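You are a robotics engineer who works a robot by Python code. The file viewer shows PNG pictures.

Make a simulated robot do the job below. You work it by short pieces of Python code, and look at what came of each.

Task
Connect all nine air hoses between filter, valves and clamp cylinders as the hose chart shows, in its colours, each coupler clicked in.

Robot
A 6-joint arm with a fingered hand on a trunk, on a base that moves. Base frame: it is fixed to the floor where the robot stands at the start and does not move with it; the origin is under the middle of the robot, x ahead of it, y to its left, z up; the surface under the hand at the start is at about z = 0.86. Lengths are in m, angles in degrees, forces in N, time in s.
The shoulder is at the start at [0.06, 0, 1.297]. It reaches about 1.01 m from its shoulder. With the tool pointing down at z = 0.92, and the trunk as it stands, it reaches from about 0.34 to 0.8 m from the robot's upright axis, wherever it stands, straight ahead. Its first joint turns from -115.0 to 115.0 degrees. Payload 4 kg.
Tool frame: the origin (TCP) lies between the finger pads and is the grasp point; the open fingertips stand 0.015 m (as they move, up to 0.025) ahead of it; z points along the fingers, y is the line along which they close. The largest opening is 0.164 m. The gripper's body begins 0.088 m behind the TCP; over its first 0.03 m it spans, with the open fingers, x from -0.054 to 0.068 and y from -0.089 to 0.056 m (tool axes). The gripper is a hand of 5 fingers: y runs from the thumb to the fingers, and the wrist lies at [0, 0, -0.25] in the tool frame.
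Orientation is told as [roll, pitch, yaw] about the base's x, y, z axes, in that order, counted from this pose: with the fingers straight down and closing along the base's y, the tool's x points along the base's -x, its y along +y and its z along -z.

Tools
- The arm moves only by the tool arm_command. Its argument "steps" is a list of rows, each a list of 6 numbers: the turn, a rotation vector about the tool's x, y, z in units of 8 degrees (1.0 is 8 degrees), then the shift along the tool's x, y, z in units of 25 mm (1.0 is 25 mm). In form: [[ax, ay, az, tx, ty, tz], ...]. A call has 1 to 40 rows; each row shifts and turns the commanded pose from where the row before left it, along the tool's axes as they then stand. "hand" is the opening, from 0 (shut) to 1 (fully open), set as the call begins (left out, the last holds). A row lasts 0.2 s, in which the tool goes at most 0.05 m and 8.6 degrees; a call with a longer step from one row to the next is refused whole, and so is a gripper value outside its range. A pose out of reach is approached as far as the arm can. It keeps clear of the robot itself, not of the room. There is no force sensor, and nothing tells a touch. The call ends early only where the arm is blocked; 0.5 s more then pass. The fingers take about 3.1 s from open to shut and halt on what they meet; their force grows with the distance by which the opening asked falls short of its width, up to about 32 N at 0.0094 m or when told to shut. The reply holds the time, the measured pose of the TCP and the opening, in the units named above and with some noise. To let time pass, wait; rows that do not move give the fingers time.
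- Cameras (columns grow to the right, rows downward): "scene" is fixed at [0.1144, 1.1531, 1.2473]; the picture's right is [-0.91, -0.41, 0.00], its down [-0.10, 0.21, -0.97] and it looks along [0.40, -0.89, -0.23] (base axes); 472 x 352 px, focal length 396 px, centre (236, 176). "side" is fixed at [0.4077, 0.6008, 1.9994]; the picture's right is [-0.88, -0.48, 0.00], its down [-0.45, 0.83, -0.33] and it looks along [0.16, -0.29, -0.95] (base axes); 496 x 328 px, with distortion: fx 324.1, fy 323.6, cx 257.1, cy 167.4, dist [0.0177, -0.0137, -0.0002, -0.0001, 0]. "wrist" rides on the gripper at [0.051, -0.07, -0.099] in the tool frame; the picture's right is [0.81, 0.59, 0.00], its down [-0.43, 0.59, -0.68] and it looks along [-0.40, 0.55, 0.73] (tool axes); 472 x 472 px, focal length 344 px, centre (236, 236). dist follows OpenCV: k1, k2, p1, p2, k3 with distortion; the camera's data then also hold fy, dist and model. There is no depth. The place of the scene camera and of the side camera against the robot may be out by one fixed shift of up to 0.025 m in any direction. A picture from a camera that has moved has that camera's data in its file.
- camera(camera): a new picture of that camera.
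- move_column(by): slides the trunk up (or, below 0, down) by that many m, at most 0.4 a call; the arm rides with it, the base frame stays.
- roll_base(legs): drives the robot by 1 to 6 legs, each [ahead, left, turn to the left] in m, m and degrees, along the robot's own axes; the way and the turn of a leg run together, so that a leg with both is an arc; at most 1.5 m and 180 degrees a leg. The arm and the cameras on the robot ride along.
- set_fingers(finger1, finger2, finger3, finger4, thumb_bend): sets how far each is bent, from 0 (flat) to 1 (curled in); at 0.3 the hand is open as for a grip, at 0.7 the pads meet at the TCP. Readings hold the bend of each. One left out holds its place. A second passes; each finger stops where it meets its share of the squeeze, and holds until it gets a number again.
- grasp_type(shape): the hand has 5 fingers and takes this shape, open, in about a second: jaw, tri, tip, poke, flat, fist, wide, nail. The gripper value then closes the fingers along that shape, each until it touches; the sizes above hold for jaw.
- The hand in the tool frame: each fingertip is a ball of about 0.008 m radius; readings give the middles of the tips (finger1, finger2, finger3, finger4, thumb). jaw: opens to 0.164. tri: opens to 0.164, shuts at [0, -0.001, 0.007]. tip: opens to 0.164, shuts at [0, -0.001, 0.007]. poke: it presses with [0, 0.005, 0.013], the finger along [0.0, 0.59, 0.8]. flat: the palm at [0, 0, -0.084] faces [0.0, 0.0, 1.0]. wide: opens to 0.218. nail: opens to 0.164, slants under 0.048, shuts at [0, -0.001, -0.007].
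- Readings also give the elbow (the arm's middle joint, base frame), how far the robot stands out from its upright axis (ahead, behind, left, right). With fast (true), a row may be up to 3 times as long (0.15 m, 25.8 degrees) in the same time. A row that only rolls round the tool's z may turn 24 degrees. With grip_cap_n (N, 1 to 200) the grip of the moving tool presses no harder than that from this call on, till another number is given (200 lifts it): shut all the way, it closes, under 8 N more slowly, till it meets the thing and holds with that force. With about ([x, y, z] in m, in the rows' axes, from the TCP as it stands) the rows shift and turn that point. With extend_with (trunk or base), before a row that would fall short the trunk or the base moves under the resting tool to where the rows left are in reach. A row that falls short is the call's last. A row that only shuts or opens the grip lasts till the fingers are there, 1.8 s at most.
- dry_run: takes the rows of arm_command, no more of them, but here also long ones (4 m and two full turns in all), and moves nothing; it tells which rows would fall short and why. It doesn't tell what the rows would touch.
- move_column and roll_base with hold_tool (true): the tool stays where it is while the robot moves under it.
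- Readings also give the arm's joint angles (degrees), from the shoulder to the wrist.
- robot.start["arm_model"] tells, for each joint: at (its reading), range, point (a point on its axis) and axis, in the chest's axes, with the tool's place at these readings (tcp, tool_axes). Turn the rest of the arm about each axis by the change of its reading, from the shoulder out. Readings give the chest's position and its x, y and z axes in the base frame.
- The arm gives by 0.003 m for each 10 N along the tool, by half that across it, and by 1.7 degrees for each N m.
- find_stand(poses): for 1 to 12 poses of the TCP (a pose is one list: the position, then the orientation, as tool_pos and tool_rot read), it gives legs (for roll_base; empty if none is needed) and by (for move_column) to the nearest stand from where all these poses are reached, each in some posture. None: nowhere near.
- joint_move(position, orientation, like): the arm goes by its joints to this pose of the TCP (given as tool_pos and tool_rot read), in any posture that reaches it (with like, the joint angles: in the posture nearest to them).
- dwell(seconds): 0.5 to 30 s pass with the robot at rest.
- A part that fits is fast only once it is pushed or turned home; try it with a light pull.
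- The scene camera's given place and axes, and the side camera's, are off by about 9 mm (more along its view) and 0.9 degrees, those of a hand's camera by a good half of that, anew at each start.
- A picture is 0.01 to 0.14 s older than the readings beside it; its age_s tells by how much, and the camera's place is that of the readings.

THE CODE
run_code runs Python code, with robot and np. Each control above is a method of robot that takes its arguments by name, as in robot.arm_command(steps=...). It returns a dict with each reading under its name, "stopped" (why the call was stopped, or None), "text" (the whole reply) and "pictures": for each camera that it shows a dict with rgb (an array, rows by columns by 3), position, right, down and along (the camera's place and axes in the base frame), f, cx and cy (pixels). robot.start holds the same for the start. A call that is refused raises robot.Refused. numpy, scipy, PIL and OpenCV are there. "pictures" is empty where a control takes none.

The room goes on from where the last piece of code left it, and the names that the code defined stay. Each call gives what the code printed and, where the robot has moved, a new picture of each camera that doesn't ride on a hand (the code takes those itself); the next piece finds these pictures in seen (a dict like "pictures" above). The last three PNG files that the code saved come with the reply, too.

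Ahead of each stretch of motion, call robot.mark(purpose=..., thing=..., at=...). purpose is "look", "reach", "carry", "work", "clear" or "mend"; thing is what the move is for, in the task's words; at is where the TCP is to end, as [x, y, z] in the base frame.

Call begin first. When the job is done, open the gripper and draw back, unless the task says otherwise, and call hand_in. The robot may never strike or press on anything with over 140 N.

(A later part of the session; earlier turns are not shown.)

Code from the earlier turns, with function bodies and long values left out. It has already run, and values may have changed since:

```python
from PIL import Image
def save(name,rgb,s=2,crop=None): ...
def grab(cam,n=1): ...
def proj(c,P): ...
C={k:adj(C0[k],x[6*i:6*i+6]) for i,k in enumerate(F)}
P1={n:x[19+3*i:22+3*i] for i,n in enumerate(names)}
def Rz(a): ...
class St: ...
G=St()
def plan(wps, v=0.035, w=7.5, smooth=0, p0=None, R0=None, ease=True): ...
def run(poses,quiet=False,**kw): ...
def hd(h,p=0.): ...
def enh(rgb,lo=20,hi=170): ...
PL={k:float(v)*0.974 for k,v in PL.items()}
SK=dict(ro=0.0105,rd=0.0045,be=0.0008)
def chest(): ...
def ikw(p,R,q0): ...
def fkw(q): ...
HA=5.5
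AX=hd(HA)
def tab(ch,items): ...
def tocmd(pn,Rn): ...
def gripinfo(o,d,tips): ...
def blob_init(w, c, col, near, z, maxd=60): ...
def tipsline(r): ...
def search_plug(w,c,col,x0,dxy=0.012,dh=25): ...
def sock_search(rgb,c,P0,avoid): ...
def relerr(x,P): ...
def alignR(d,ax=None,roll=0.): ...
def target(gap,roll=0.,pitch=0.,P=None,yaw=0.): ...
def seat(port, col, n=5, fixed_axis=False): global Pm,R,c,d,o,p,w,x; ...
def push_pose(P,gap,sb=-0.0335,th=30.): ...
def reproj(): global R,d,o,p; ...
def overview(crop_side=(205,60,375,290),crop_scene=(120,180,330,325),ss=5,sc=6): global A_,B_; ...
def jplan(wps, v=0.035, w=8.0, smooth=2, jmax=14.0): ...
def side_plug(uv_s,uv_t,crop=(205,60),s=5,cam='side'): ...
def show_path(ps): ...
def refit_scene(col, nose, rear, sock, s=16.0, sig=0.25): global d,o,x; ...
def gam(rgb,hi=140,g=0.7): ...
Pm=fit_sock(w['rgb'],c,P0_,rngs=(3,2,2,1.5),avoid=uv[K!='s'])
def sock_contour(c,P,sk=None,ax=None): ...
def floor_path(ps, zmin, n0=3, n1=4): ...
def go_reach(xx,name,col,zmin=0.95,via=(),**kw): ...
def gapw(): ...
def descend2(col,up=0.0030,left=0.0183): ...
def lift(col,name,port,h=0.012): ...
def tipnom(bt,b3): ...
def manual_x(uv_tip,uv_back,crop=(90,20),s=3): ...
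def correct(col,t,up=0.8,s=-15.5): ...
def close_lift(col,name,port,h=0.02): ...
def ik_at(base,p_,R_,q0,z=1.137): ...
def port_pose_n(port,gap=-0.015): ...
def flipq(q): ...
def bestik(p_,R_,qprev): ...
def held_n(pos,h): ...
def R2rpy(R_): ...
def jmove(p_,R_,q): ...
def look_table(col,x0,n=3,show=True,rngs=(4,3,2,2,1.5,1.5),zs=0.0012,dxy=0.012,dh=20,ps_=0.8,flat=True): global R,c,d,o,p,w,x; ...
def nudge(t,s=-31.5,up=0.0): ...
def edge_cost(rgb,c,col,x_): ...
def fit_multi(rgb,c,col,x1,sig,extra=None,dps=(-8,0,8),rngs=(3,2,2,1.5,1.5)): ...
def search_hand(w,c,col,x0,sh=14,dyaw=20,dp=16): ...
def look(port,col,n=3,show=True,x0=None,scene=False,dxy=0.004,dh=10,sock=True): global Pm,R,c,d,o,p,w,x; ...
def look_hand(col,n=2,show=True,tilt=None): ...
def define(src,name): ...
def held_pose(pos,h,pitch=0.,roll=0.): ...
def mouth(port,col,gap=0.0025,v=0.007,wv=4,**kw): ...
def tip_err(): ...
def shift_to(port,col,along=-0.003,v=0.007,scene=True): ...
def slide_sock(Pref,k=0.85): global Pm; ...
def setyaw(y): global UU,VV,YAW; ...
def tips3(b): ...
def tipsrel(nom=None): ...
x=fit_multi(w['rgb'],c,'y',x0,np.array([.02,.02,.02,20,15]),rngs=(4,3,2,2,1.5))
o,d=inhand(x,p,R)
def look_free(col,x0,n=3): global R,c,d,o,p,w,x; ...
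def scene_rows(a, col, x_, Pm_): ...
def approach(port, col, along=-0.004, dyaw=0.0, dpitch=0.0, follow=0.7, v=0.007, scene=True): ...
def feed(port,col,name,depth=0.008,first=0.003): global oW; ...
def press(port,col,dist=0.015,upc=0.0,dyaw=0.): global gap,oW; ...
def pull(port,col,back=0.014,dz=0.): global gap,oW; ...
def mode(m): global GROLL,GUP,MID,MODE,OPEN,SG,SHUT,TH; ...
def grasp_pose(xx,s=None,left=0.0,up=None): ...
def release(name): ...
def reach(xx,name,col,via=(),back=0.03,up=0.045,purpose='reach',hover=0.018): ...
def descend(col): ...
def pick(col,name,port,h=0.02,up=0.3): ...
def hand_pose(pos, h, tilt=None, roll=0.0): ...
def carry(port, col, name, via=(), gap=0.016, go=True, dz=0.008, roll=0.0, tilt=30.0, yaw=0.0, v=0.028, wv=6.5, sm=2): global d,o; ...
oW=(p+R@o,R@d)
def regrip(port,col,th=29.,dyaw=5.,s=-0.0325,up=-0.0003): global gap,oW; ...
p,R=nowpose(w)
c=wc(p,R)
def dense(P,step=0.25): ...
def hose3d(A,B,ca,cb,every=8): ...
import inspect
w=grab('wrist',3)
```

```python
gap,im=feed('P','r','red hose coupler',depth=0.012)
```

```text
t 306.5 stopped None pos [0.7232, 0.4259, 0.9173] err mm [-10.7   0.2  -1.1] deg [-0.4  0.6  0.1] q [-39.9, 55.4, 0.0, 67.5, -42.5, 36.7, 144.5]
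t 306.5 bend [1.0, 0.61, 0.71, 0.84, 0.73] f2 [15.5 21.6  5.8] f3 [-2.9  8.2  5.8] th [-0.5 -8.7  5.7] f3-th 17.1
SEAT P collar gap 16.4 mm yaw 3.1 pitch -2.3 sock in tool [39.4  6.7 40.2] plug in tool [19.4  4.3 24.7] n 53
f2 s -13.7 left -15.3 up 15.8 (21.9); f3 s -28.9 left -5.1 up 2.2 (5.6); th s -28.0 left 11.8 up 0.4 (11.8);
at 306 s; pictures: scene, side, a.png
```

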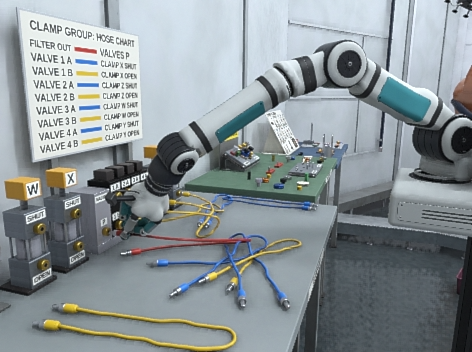

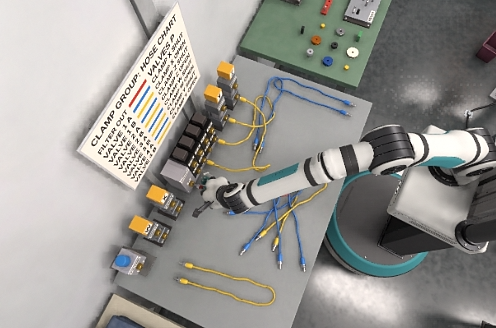

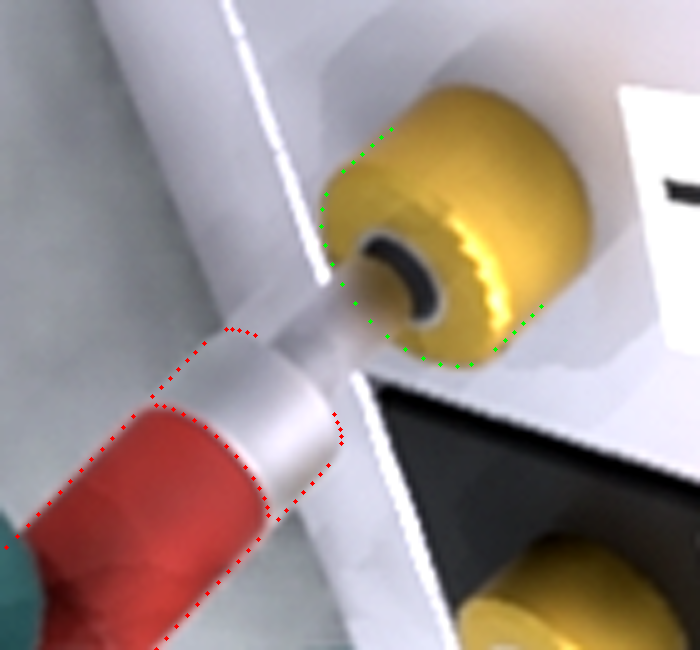

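```python
w=grab('wrist',6); u=proj(c,Pm)[0].astype(int); save('b.png',enh(w['rgb'],5,200),16,(u[0]-35,u[1]-25,u[0]+25,u[1]+35))
look('P','r',n=5,x0=x.copy(),dxy=0,scene=True); print((tip_err()*1e3).round(1))
```

```text
costs [(55.5, np.float64(-3.7)), (55.5, np.float64(-3.7)), (55.6, np.float64(-3.7)), (55.9, np.float64(-3.7)), (56.0, np.float64(-3.8))] fit [0.7544 0.4268 0.9089] [ 7.3 -3.7] {'s': (25, 0.03), 'f': (15, 0.0), 'h': (0, None), 'c': (14, -0.65), 'n': (19, 0.7), 'e': (8, 0.03), 't': (7, -0.06)} sd [0.29 0.31 0.41 0.27 0.3 ]
inhand [19.1  4.7 25.1] tilt 40.2 yaw 9.7
f2 s -13.8 left -15.1 up 16.0 (22.0); f3 s -28.9 left -5.4 up 2.0 (5.7); th s -28.4 left 11.6 up 0.2 (11.6); 
sock [0.7798 0.43   0.9085] d [ 1.2 -1.  -1.4] {'o': (12, -0.07), 'r': (9, 0.2), 'd': (16, 0.07)} sd [0.22 0.17 0.23]
  vs map [ 0.8 -0.3 -1.4]
tip-sock along,left,up mm [-1.7  0.  -1.1] yaw 1.8 pitch -3.7
[-1.7 -0.  -1. ]
at 306 s; pictures: b.png, a.png
```

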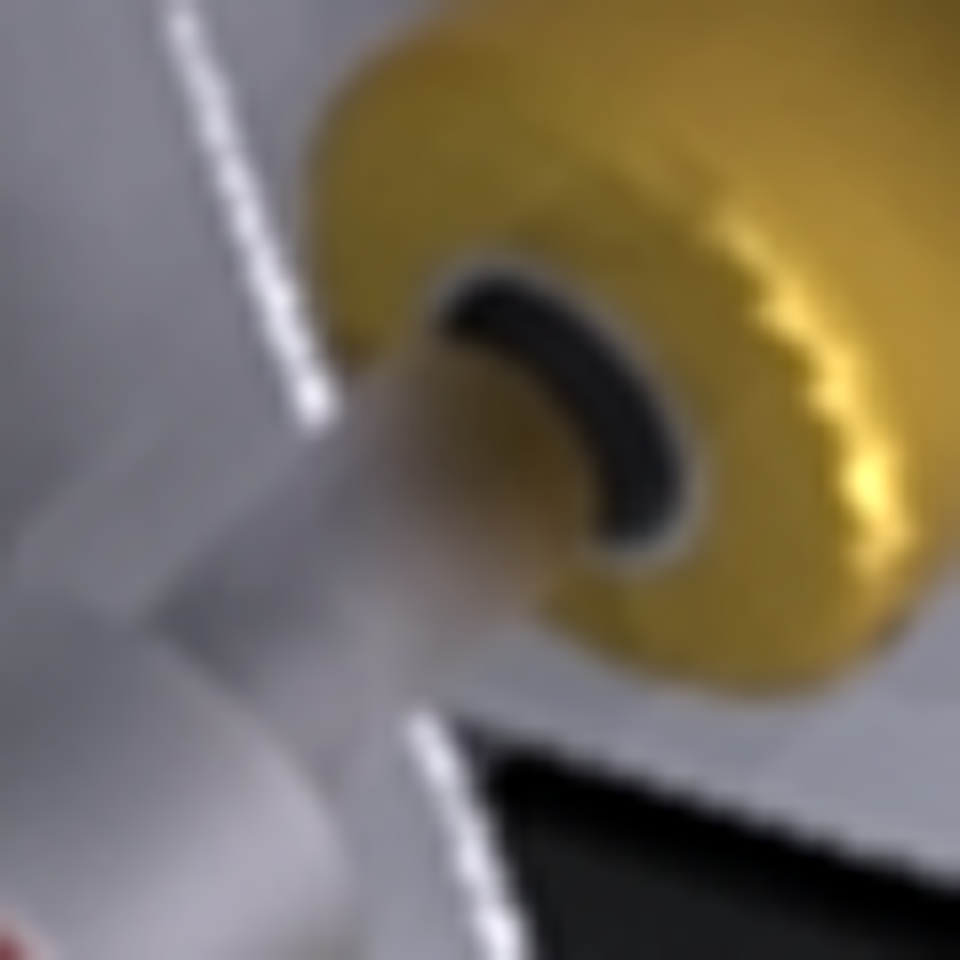

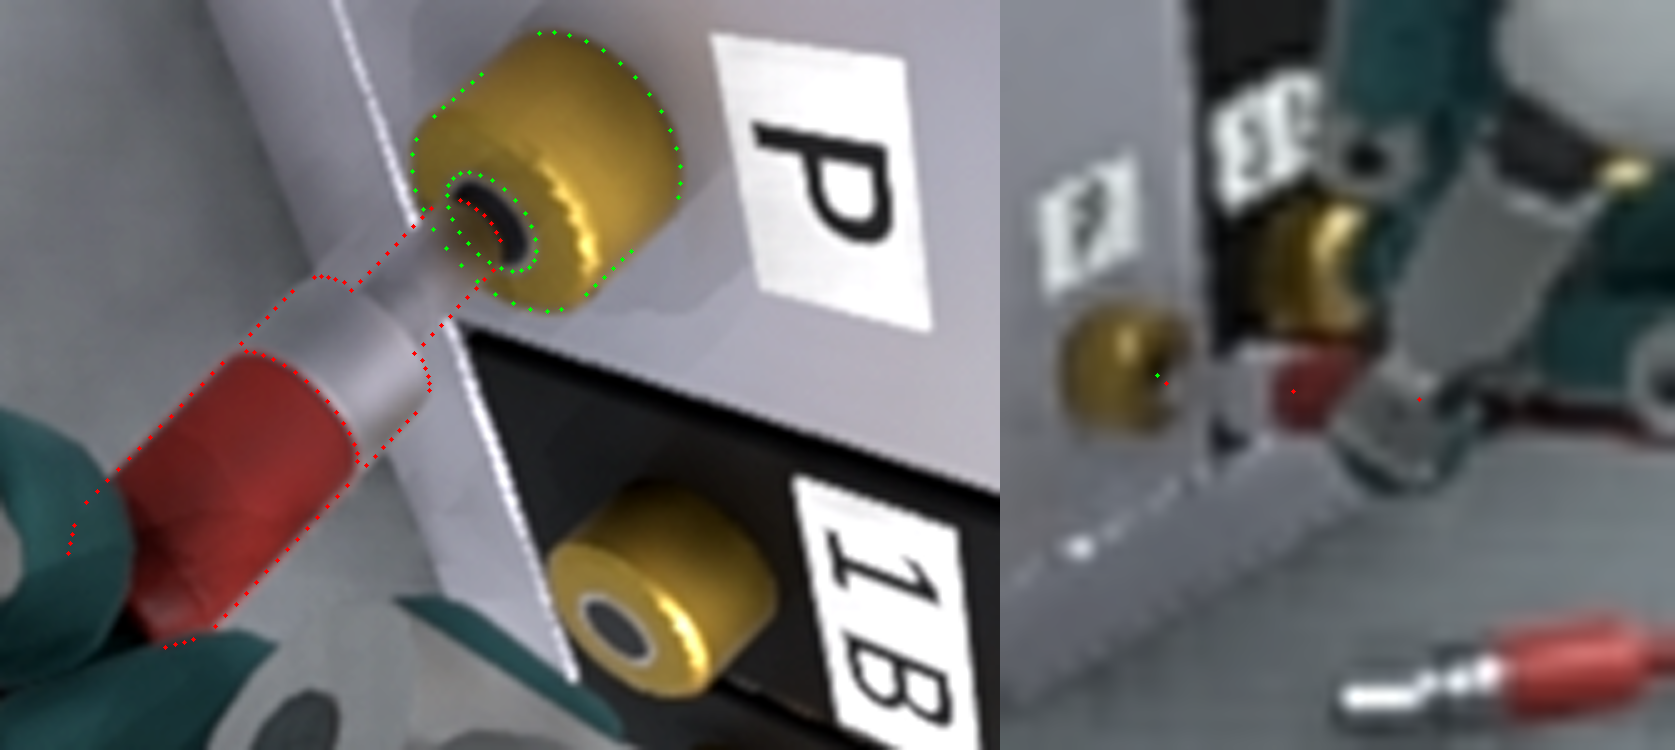

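```python
a=grab('scene',16); im=a['rgb'].astype(np.float32); cs=C['scene']
u=proj(cs,Pm)[0]; print(u); x0_,y0_=int(u[0])-12,int(u[1])-14
v=Pm-c['t']; v/=np.linalg.norm(v); print('ray',Rz(HA).T@v)
crop=im[y0_:y0_+28,x0_:x0_+36]
red=crop[...,0]-np.maximum(crop[...,1],crop[...,2]); br=np.minimum(crop[...,0],crop[...,1]*1.25)-crop[...,2]
np.set_printoptions(linewidth=250)
print(x0_,y0_); print(red[8:24,16:30].round(0).astype(int)); print(br[6:22,3:18].round(0).astype(int)); print(crop.mean(2)[6:24,3:30].round(0).astype(int))
for s in (-0.012,-0.008,-0.004,0,0.0045,0.009,0.016,0.0239): print(s,(proj(cs,x[:3]+s*hd(*x[3:]))[0]-[x0_,y0_]).round(2))
for s in (0,0.007,0.014): print('sock',s,(proj(cs,Pm+s*AX)[0]-[x0_,y0_]).round(2))
print('per mm along ray',(proj(cs,Pm+v*1e-3)-proj(cs,Pm)).round(3))
save('b.png',a['rgb'],28,(x0_,y0_,x0_+36,y0_+28))
```

```text
[108.46795747 232.06415862]
ray [ 0.51458852 -0.53684675 -0.66857626]
96 218
[[ -4   1   4   7  10  13  15  16  11   1  -8 -11 -12 -10]
 [ -4   0   4   7  10  14  17  18  16   8  -1  -6  -8  -8]
 [ -3  -2   2   5  10  14  19  21  19  12   3  -2  -6  -8]
 [ -4  -4  -2   2   8  16  24  27  26  18   8   0  -5  -7]
 [ -4  -6  -6  -1   9  24  34  38  35  24  11   0  -4  -6]
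 [ -5  -7  -7   0  15  33  45  47  40  27  10   0  -4  -5]
 [ -6  -8  -6   3  22  41  49  46  36  19   5  -2  -4  -4]
 [ -6  -8  -8   3  23  41  46  38  23   9   0  -4  -5  -5]
 [ -7  -9  -9  -1  17  32  35  26  11   0  -4  -5  -5  -5]
 [ -8  -9 -10  -6   5  16  18  12   1  -4  -6  -6  -6  -7]
 [ -8  -9 -11 -11  -6  -1   0  -1  -6  -8  -7  -6  -6  -7]
 [ -9 -11 -12 -13 -11 -10  -9  -9 -10 -11  -9  -7  -7  -7]
 [-11 -12 -13 -13 -12 -12 -11 -12 -12 -13 -11  -9  -9  -9]
 [-12 -13 -12 -13 -12 -12 -12 -12 -12 -12 -12 -11 -10 -11]
 [-13 -13 -13 -12 -12 -12 -12 -11 -12 -12 -12 -11 -11 -11]
 [-13 -13 -12 -12 -12 -11 -12 -11 -11 -10 -10 -11 -11 -11]]
[[-10  -9  -9  -8  -8  -9 -10 -10 -11 -11 -11  -9  -6  -3   1]
 [ -9  -9 -10  -9  -9  -9  -9  -9  -9  -9 -10  -9  -6  -3   2]
 [ -9 -10 -10  -8  -5  -1   2   4   3   1  -4  -7  -6  -4   1]
 [-10 -11 -10  -5   6  16  25  28  27  20  10   1  -4  -4   0]
 [-10  -9  -6   3  20  38  50  54  50  40  26  11   0  -3  -2]
 [-10  -9  -2  12  34  52  63  67  60  47  31  16   2  -4  -4]
 [ -9  -7   1  20  41  56  65  66  54  36  23  11   1  -4  -6]
 [ -8  -6   4  24  44  56  62  59  43  23  11   4  -2  -5  -7]
 [ -9  -6   4  23  44  54  57  53  38  18   5  -1  -4  -6  -8]
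 [ -8  -6   2  19  38  50  54  50  37  20   6  -1  -4  -6  -8]
 [ -9  -7  -2  11  26  39  43  42  34  20   7  -2  -5  -7  -9]
 [ -8  -8  -6   1  10  18  23  24  21  12   2  -4  -7  -8  -9]
 [ -8  -8  -7  -7  -4   0   2   4   2  -1  -5  -7  -8  -8  -9]
 [ -7  -8  -9 -10 -10  -9  -9  -8  -8  -8  -9  -9  -9  -9 -11]
 [ -7  -7  -8  -9 -11 -12 -11 -11 -11 -11 -12 -11 -11 -11 -12]
 [ -6  -7  -7  -9 -11 -12 -13 -12 -12 -12 -12 -12 -12 -12 -13]]
[[122 129 210 197 161 197 159 133 126 126 125 133  92  28  17  19  32  36  33  53 110  80  46  37  54  51  89]
 [122 131 211 207 161 127 109 107 119 120 114 126  86  25  15  17  29  33  31  49  86  74  44  32  52  65  97]
 [123 125 166 132 115 114 111 109 111 118 112 117  78  22  13  17  33  36  33  47  79  89  61  40  61  93  99]
 [120 116 125 114 105  87  83  90  98 104 102 114  91  29  13  15  29  43  42  45  79  91  93  65  51  93  97]
 [117 115 115 109  72  70  74  87  87  75  68  88  90  30  10   6  19  60  53  46  68  86  83  46  46  97  97]
 [118 117 116  75  60  69  81 128  76  57  56  71  99  33  20  49  47  52  38  29  28  41  33  30  39  91  95]
 [120 119 114  60  64  67  78 120  66  37  45  64  93  45  68 129 132 132 103  84  60  56  48  34  58 112  95]
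 [118 117 106  60  64  65  70  74  48  22  59  81  99  93  99 116 117  92  63  57  54  54  52  63 108 127 110]
 [117 116 106  60  61  65  70  61  47  43  91  92  94  95 105 108 113  64  46  49  49  46  62  81  92 110 122]
 [112 112 113  64  61  65  68  60  55  63  93  93  95  92 104 107 114  59  46  48  45  56  77  79  75  79  96]
 [108 108 111  79  66  68  71  63  54  52  67  92 102  82 106 108 108  60  43  38  46  79  83  74  72  59  74]
 [104 104 108  95  79  81  81  73  60  60  87  99 103  49  84 105 113  88  60  54  60 101  96  80  71  71  75]
 [110 109 110 102  89  98  99  98  94  96 104 107 105  39  40  84 148 125 116 116 104  77  92  92  70  72  72]
 [109 107 107 104 102 101 101  98 101 102 106 107 111  75  95 126 126 119 116 116 120  89  50  77  92  82  74]
 [107 106 104 105 106 104 106 105 107 108 110 108 129  98 116 118 114 111 109 108 112 113  61  36  51  84  90]
 [105 104 102 105 104 104 112 111 106 112 129  96 112 109 113 110 109 107 105 107 111 115 102  66  41  50  71]
 [104 103 102 105 104 110 112 113 114 126 111 103 104 104 106 106 106 107 107 108 107 100 106  93  87  88  92]
 [105 108 108 111 108 107 119 125 111 111 106 104 103 103 103 104 104 106 107 101 105  93  83  87  92  96 101]]
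-0.012 [25.92 15.41]
-0.008 [24.47 15.31]
-0.004 [23.03 15.22]
0 [21.59 15.13]
0.0045 [19.98 15.02]
0.009 [18.37 14.92]
0.016 [15.88 14.76]
0.0239 [13.08 14.58]
sock 0 [12.47 14.06]
sock 0.007 [10.04 13.7 ]
sock 0.014 [ 7.62 13.34]
per mm along ray [[-0.023  0.16 ]]
at 306 s; pictures: b.png
```

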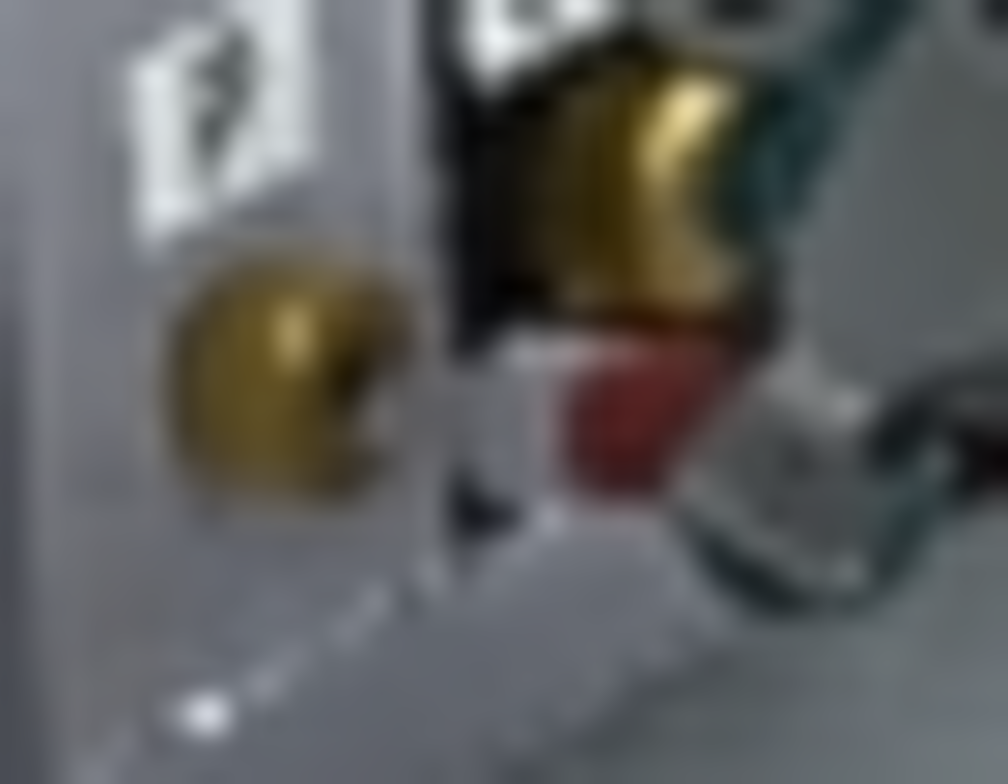

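```python
robot.mark(purpose='mend',thing='red hose coupler',at=[float(v) for v in G.p-AX*0.016])
x_b=x.copy()
r=run(plan([(G.p-AX*0.010+[0,0,0.0005],G.R),(G.p-AX*0.0165+[0,0,0.0015],G.R)],v=0.005)); tipsline(r)
x0=x_b.copy(); x0[:3]+=-AX*0.002+[0,0,0.002]
look('P','r',n=5,x0=x0,dxy=0.004,dh=10,scene=True); print((tip_err()*1e3).round(1)); slide_sock(P1['P']+[0.0005,-0.0003,-0.0002]); print((tip_err()*1e3).round(1))
```

```text
t 307.8 stopped None pos [0.7173, 0.4256, 0.9195] err mm [-0.1  1.5 -0.4] deg [-0.2  0.  -0. ] q [-40.4, 53.5, 0.0, 70.6, -44.9, 35.6, 147.4]
t 307.8 bend [1.0, 0.61, 0.7, 0.84, 0.7] f2 [15.5 21.6  5.8] f3 [-2.9  8.2  5.8] th [-0.5 -8.7  5.7] f3-th 17.1
costs [(43.8, np.float64(6.3)), (43.9, np.float64(6.3)), (43.9, np.float64(6.3)), (44.1, np.float64(6.3)), (44.1, np.float64(6.3))] fit [0.7521 0.4295 0.9121] [14.7  6.3] {'s': (28, 0.02), 'f': (15, 0.01), 'h': (4, 0.11), 'c': (13, -0.39), 'n': (15, 0.11), 'e': (5, 0.12), 't': (7, -0.11)} sd [0.22 0.2  0.28 0.29 0.33]
inhand [24.   2.2 25.8] tilt 30.4 yaw 16.9
f2 s -17.6 left -16.7 up 16.2 (23.3); f3 s -33.4 left -4.5 up 5.3 (7.0); th s -31.0 left 12.3 up 3.9 (12.9); 
sock [0.7808 0.43   0.9082] d [ 1.5 -1.1 -1.7] {'o': (12, -0.17), 'r': (8, 0.12), 'd': (7, 0.04)} sd [0.25 0.17 0.24]
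  vs map [ 1.7 -0.3 -1.7]
tip-sock along,left,up mm [-5.1  6.1  6.5] yaw 9.2 pitch 6.3
[-5.1  5.8  6.3]
[-4.3  5.   5.3]
at 309 s; pictures: scene, side, a.png
```

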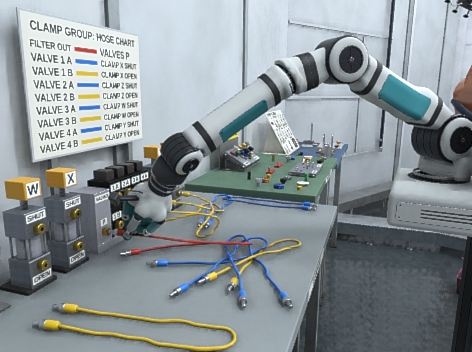

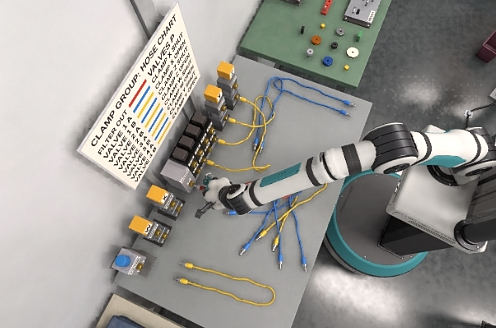

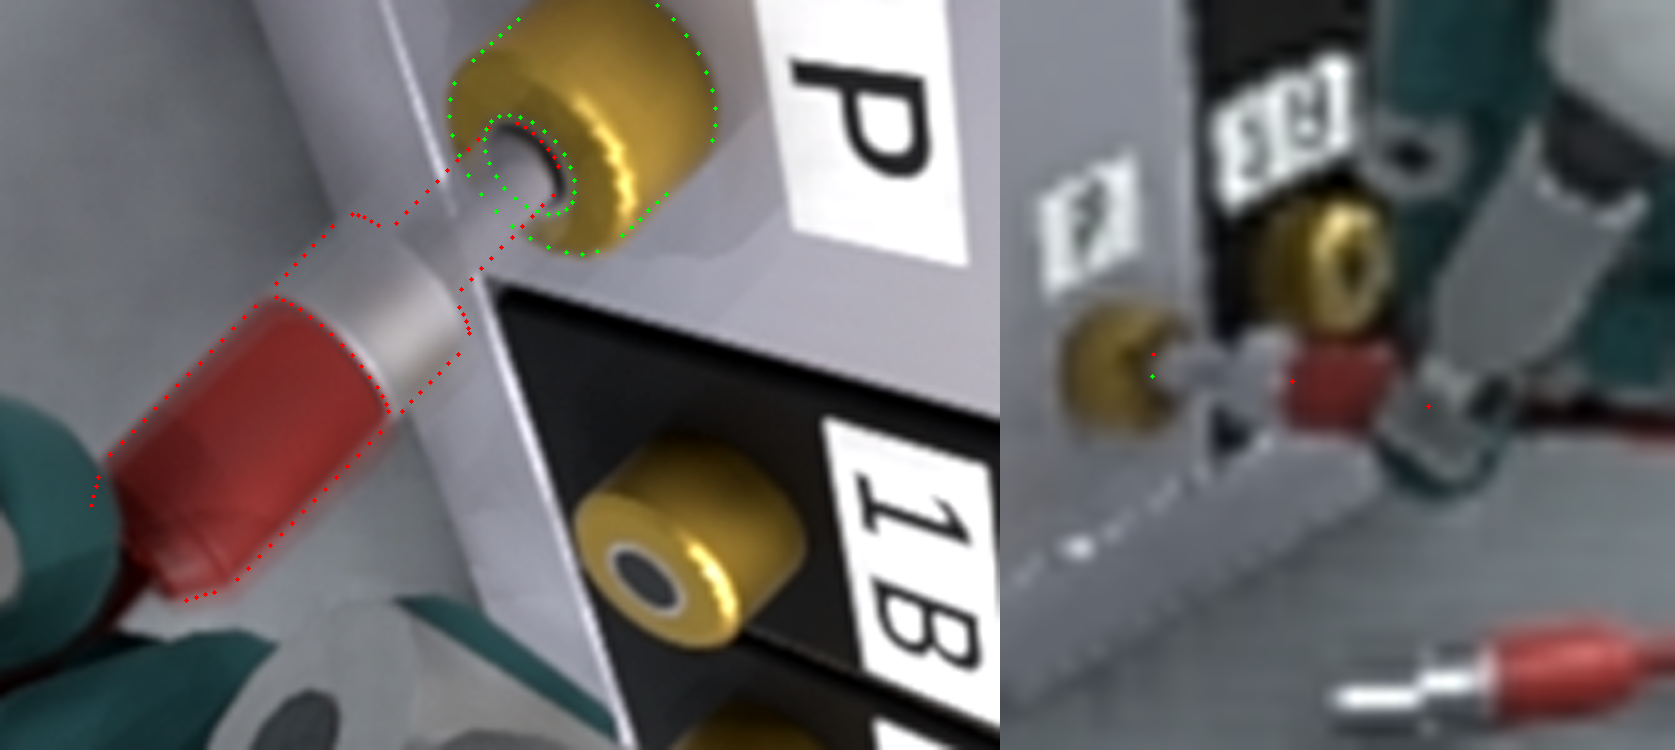

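```python
look('P','r',n=4,x0=x.copy(),dxy=0.004,dh=10,scene=True); print((tip_err()*1e3).round(1)); slide_sock(P1['P']+[0.0005,-0.0003,-0.0002]); print((tip_err()*1e3).round(1))
ims=[grab('wrist',1)['rgb'][100:210,220:350] for k in range(4)]; save('b.png',np.hstack(ims),3)
```

```text
costs [(42.5, np.float64(4.0)), (42.5, np.float64(4.0)), (42.5, np.float64(4.0)), (42.6, np.float64(4.0)), (42.6, np.float64(4.0))] fit [0.7522 0.4291 0.9113] [12.  4.] {'s': (28, 0.07), 'f': (15, -0.03), 'h': (4, 0.14), 'c': (14, -0.43), 'n': (19, 0.08), 'e': (3, -0.01), 't': (7, 0.0)} sd [0.22 0.21 0.28 0.27 0.31]
inhand [23.6  2.5 26.5] tilt 32.9 yaw 14.4
f2 s -17.5 left -16.8 up 16.4 (23.5); f3 s -33.4 left -5.5 up 4.7 (7.2); th s -31.7 left 11.4 up 3.2 (11.9); 
sock [0.7808 0.43   0.9082] d [ 1.5 -1.1 -1.7] {'o': (12, -0.14), 'r': (8, 0.17), 'd': (14, -0.01)} sd [0.25 0.17 0.24]
  vs map [ 1.7 -0.2 -1.7]
tip-sock along,left,up mm [-4.8  4.5  4.7] yaw 6.5 pitch 4.0
[-4.8  4.3  4.6]
[-4.   3.6  3.6]
at 313 s; pictures: a.png, b.png
```

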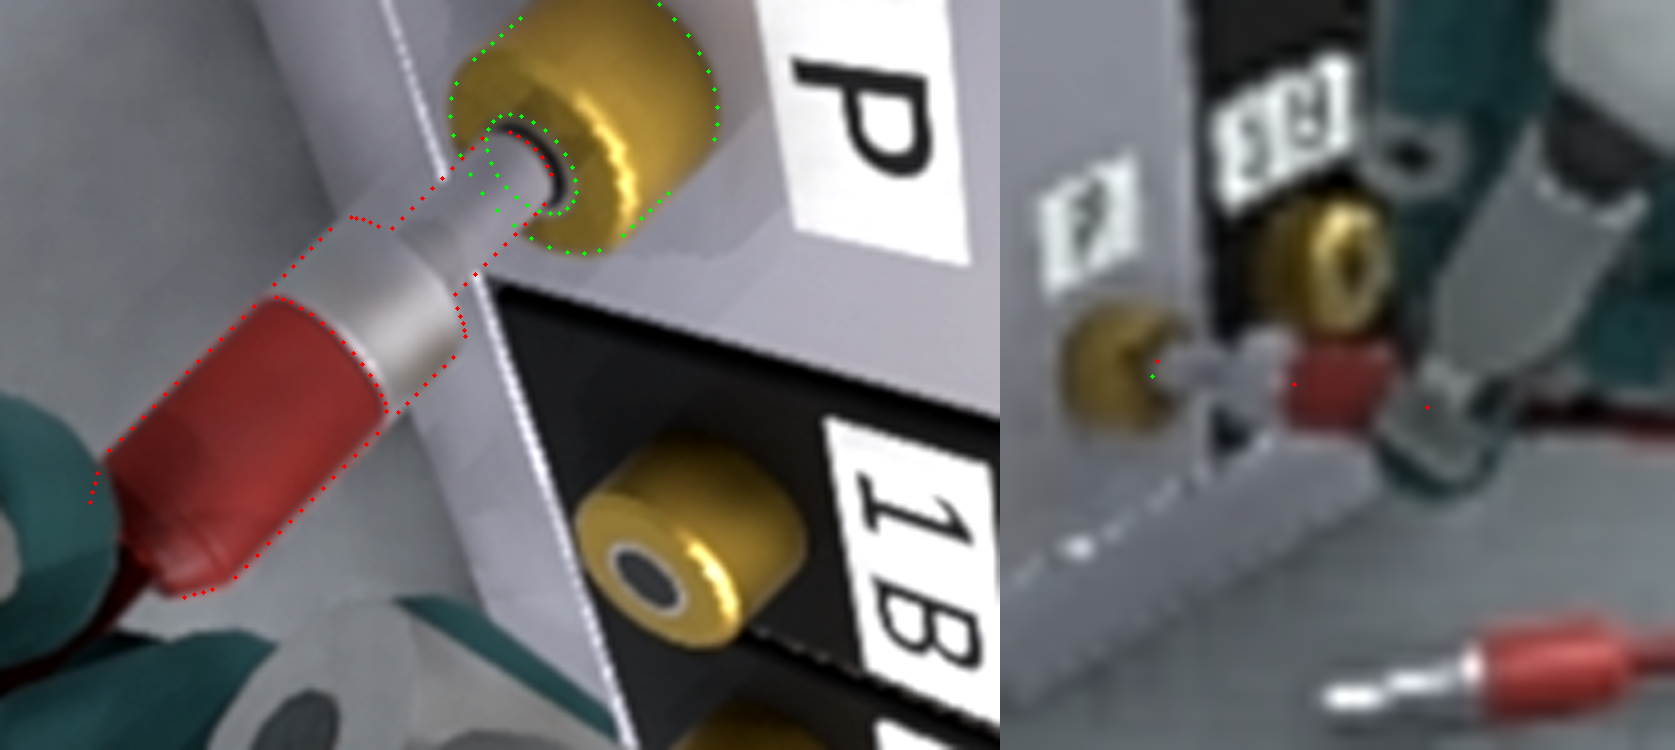

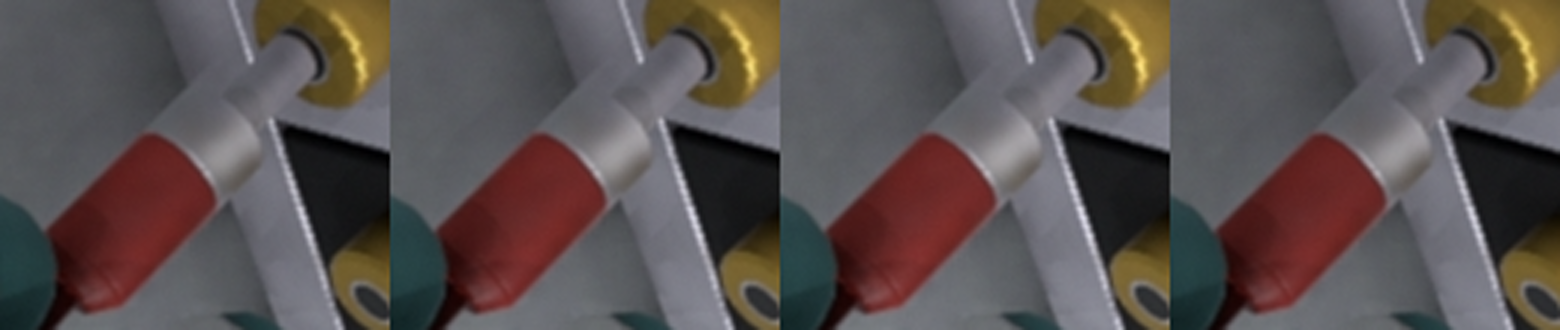

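```python
def scene_zoom(fn='b.png',n=16,S=28):
    global a
    a=grab('scene',n); cs=C['scene']; u=proj(cs,Pm)[0]; x0_,y0_=int(u[0])-12,int(u[1])-14
    im=np.array(Image.fromarray(a['rgb'][y0_:y0_+28,x0_:x0_+36].astype(np.uint8)).resize((36*S,28*S),Image.BICUBIC))
    from PIL import ImageDraw
    I=Image.fromarray(im); D=ImageDraw.Draw(I); th=np.linspace(0,2*np.pi,40)
    def ring(P,dd,r,col):
        lf=np.cross([0,0,1.],dd); lf/=np.linalg.norm(lf); up=np.cross(dd,lf)
        uv=(proj(cs,P+r*(np.outer(np.cos(th),lf)+np.outer(np.sin(th),up)))-[x0_,y0_]+SOFF)*S
        for q in uv: D.ellipse([q[0]-1.5,q[1]-1.5,q[0]+1.5,q[1]+1.5],fill=col)
    dd=hd(*x[3:])
    for s,r_ in ((PL['s_ch'],PL['rs']),(0,PL['rs']),(PL['s_col'],PL['rc']),(PL['s_col'],PL['rn']),(PL['s_tip'],PL['rn'])): ring(x[:3]+s*dd,dd,r_,(255,255,0))
    ring(Pm,AX,0.004,(0,255,0)); ring(Pm+AX*0.001,AX,SK['r'] if 'SK' in globals() and 'r' in SK else 0.0105,(0,255,0))
    I.save(fn); return a['rgb'][y0_:y0_+28,x0_:x0_+36].astype(np.float32)
SOFF=np.array([0,-0.2])
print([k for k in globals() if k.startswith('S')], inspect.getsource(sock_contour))
cr=scene_zoom(); print(cr.mean(2)[8:21,8:27].round(0).astype(int))
```

```text
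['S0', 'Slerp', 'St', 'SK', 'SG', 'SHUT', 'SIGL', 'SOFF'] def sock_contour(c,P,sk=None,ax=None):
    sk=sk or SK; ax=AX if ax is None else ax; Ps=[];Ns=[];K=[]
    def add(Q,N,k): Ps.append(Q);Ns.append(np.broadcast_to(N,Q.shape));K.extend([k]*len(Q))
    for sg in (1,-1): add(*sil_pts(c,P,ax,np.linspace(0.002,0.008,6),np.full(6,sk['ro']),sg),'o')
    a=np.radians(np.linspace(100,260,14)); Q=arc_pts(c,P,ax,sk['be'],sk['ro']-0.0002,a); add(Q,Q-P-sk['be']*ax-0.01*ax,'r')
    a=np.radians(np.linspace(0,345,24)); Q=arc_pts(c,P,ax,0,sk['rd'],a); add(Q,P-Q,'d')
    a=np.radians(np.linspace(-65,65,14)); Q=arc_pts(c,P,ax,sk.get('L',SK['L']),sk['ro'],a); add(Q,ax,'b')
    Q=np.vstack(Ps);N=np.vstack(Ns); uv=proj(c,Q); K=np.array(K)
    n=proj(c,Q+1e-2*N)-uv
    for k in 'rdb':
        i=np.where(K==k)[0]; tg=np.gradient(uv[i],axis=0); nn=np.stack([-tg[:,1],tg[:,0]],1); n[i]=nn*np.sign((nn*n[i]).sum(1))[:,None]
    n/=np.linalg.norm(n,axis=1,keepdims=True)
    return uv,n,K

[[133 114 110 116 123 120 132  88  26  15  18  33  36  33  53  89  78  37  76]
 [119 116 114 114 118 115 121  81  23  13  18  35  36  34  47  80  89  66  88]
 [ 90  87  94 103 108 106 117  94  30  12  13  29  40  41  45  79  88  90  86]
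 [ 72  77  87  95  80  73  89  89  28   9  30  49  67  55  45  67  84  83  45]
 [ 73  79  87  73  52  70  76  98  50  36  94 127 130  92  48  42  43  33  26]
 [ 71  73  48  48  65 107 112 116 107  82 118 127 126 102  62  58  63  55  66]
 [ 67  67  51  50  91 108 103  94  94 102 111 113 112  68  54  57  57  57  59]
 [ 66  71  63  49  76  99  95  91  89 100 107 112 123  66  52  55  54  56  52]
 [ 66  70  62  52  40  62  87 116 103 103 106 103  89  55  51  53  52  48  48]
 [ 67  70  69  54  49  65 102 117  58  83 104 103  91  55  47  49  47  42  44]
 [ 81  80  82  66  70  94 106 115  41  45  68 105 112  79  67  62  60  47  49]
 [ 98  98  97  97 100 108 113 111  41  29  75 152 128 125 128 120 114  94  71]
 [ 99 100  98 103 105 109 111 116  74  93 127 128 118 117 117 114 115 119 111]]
at 313 s; pictures: b.png
```

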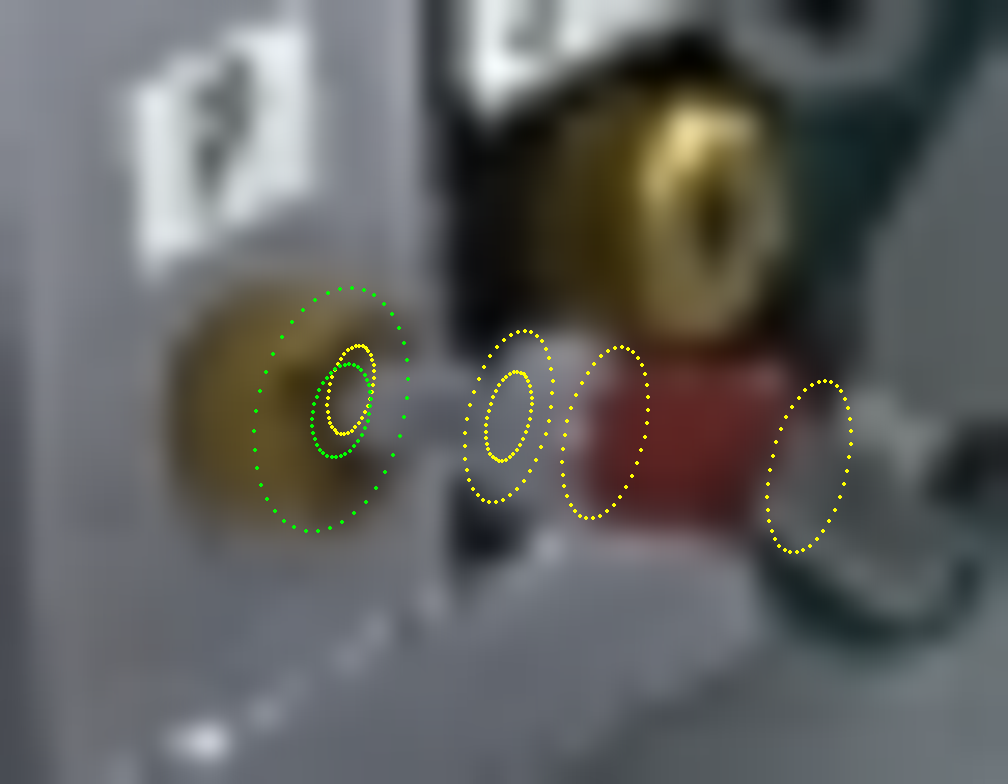

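```python
def bias(tb=0.0012):
    global Pm
    v=Pm-c['t']; v/=np.linalg.norm(v); Pm=Pm-v*tb; print('biased err',(tip_err()*1e3).round(1))
Pkeep=Pm.copy(); bias()
approach('P','r',along=-0.003,dyaw=-3,dpitch=-3,follow=0.8,v=0.003)
print(Pm-Pkeep); cr=scene_zoom()
```

```text
biased err [-3.4  2.9  2.8]
rows 2 min [-40.  55.   0.  66. -42.  38. 144.] max [-40.  56.   0.  68. -39.  41. 145.] end [-40.  56.   0.  66. -39.  41. 144.] err 0.0 maxstep 3.3
t 313.4 stopped None pos [0.717, 0.4246, 0.9182] err mm [-1.1  1.  -1.2] deg [0.  0.1 0.2] q [-40.2, 55.2, 0.0, 66.4, -38.9, 40.2, 143.5]
t 313.4 bend [1.0, 0.61, 0.7, 0.84, 0.7] f2 [15.5 21.6  5.8] f3 [-2.6  9.2  6.3] th [-0.6 -8.6  7.4] f3-th 17.9
costs [(52.5, np.float64(1.4)), (52.5, np.float64(1.4)), (52.6, np.float64(1.4)), (52.6, np.float64(1.4)), (52.6, np.float64(1.4))] fit [0.7519 0.4267 0.9089] [9.3 1.4] {'s': (28, 0.15), 'f': (15, -0.0), 'h': (4, -0.03), 'c': (14, -0.54), 'n': (17, 0.53), 'e': (9, -0.04), 't': (6, -0.04)} sd [0.2  0.22 0.3  0.3  0.34]
inhand [23.7  2.5 26.7] tilt 32.4 yaw 14.5
f2 s -17.6 left -16.8 up 16.6 (23.6); f3 s -33.0 left -6.4 up 4.9 (8.1); th s -30.9 left 11.2 up 2.0 (11.4); 
sock [0.78   0.4308 0.9082] d [ 1.1 -1.  -1.7] {'o': (12, -0.13), 'r': (9, 0.24), 'd': (18, 0.06)} sd [0.21 0.16 0.23]
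  vs map [ 1.   0.5 -1.7]
tip-sock along,left,up mm [-4.5  0.3  1.3] yaw 3.8 pitch 1.4
entry err [-3.7 -0.7  0.1]
[-0.00079122  0.00083691  0.00012455]
at 315 s; pictures: scene, side, a.png, b.png
```

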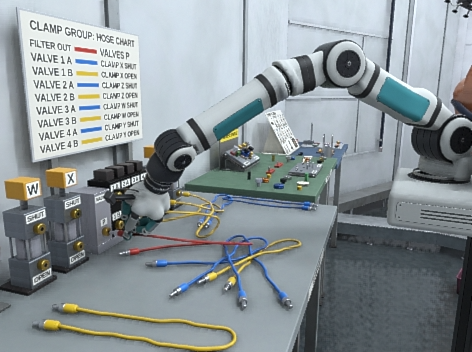

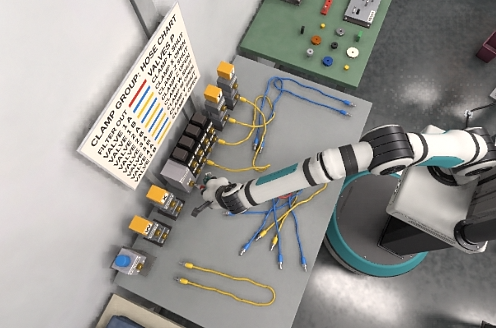

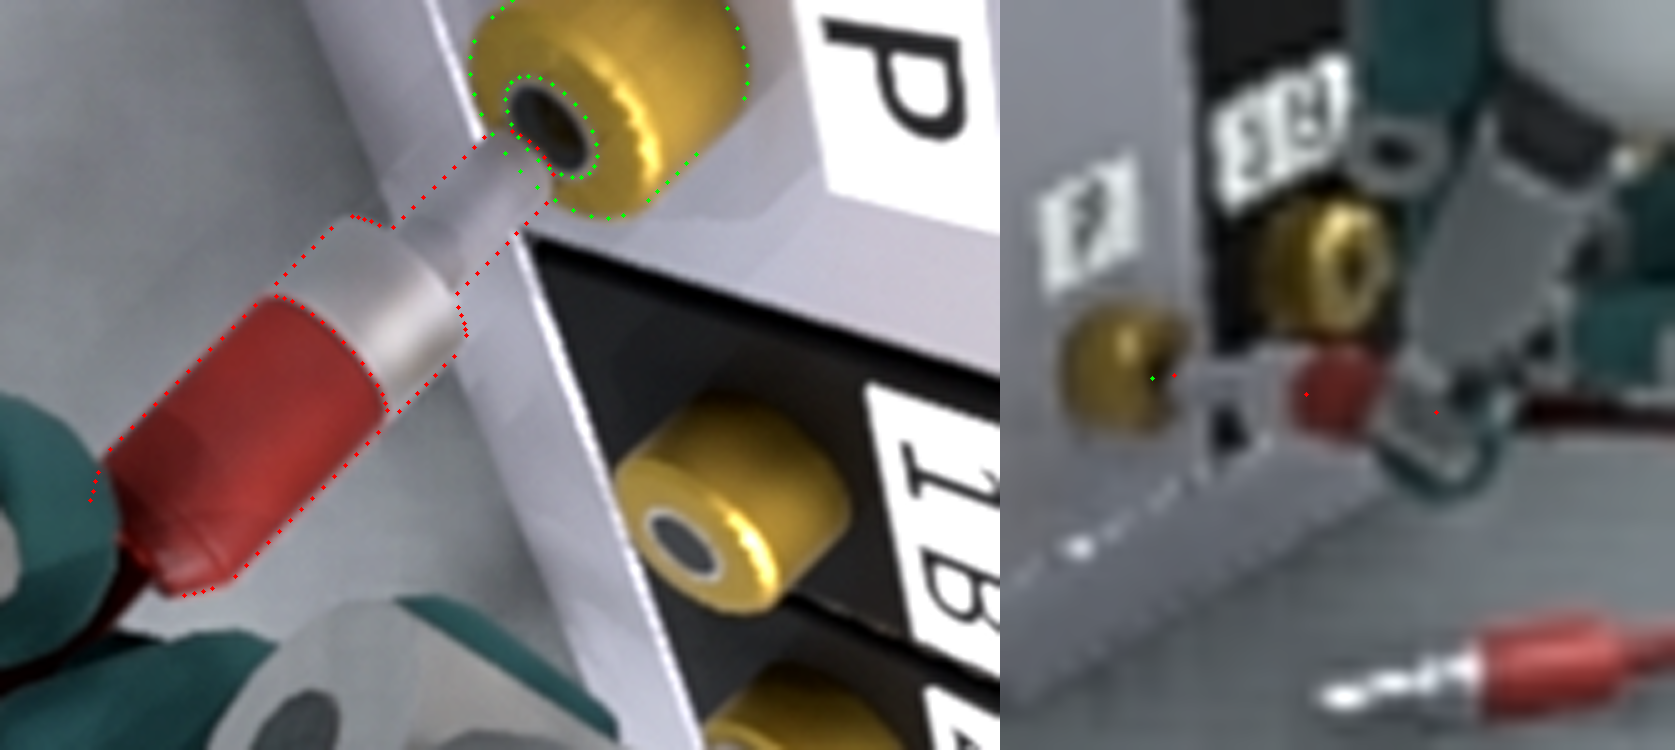

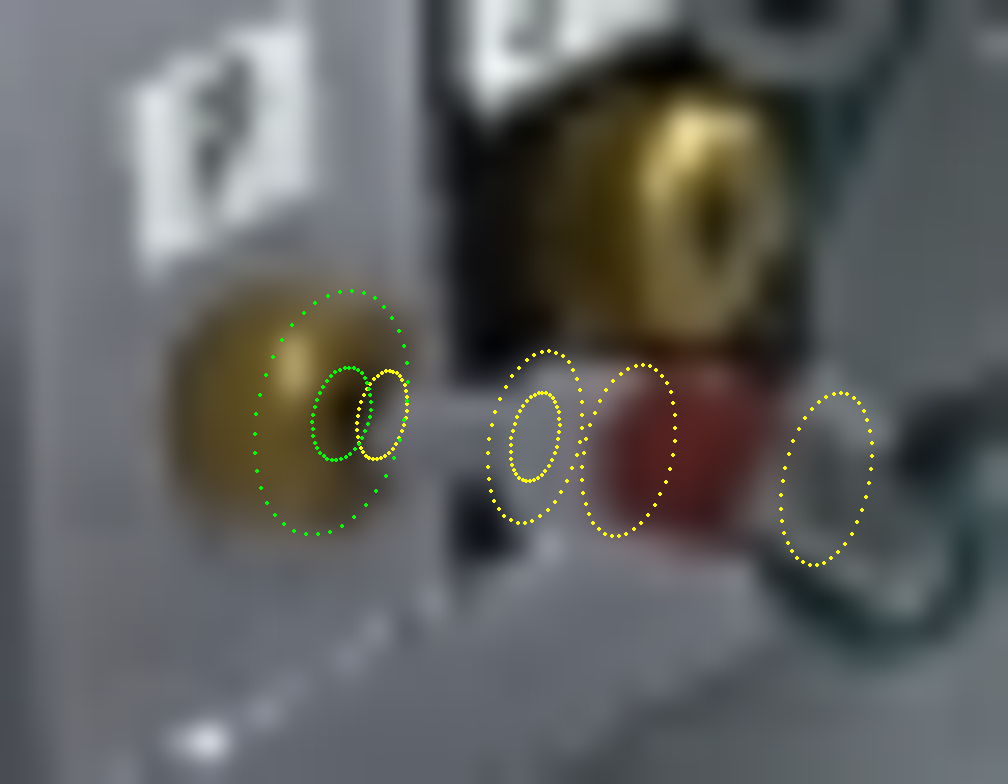

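```python
bias(0.0012)
def ease(port,col,name,depth=0.004):
    global oW
    e=tip_err(); A=Rz(HA)
    robot.mark(purpose='work',thing=name,at=[float(v) for v in G.p+AX*(0.016-e[0])])
    p1=G.p+A@np.r_[max(0,-e[0]-0.002),-e[1:]]; p2=G.p+A@(np.array([depth,0,0])-e)
    r=run(plan([(p1,G.R),(p2,G.R)],v=0.0025,smooth=0.3)); tipsline(r)
    oW=(Pm+AX*(depth-0.001-PL['s_tip']),hd(*x[3:])); reproj()
    return seat(port,col)
gap,im=ease('P','r','red hose coupler',0.0045)
```

```text
biased err [-3.1 -1.3 -0.7]
t 315.6 stopped None pos [0.7241, 0.4256, 0.9201] err mm [-1.5 -0.1  0. ] deg [-0.   0.2  0.2] q [-40.0, 56.5, 0.0, 64.0, -37.9, 41.1, 142.0]
t 315.6 bend [1.0, 0.61, 0.7, 0.84, 0.7] f2 [15.5 21.6  5.8] f3 [-2.6  9.2  6.3] th [-0.6 -8.6  7.4] f3-th 17.9
SEAT P collar gap 12.4 mm yaw 2.7 pitch 0.0 sock in tool [40.4  4.1 38.9] plug in tool [22.9  3.  26.5] n 61
f2 s -16.8 left -16.6 up 16.5 (23.4); f3 s -32.2 left -6.6 up 4.4 (7.9); th s -30.5 left 11.0 up 1.5 (11.1);
at 316 s; pictures: scene, side, a.png
```

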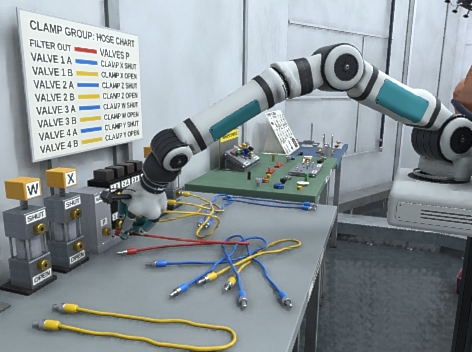

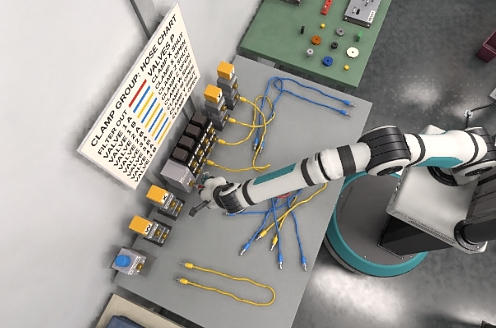

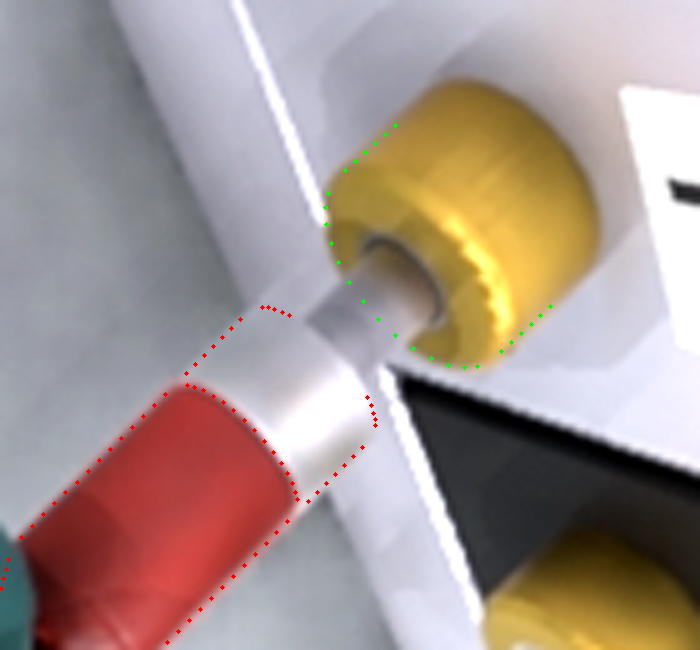

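```python
def push(port,col,dist,dz=0.):
    global oW,gap
    oW=(p+R@o+AX*dist*0.6,AX)
    r=run(plan([(G.p+AX*dist+[0,0,dz],G.R)],v=0.003,smooth=0.3)); tipsline(r)
    reproj(); gap,im=seat(port,col); return im
im=push('P','r',0.0085,0.0)
```

```text
t 316.9 stopped None pos [0.7315, 0.4273, 0.9193] err mm [-2.6  0.8 -0.8] deg [-0.   0.3  0.1] q [-39.6, 57.8, 0.0, 61.4, -36.8, 41.9, 140.5]
t 316.9 bend [1.0, 0.61, 0.7, 0.84, 0.7] f2 [15.5 21.6  5.8] f3 [-3.2  7.3  5.5] th [-0.6 -8.6  7.4] f3-th 16.2
SEAT P collar gap 6.9 mm yaw 2.2 pitch 0.2 sock in tool [34.3  3.6 34.5] plug in tool [21.3  2.8 25.5] n 59
f2 s -14.7 left -16.8 up 16.6 (23.6); f3 s -31.2 left -5.0 up 4.6 (6.8); th s -28.6 left 10.7 up 1.7 (10.8);
at 317 s; pictures: scene, side, a.png
```

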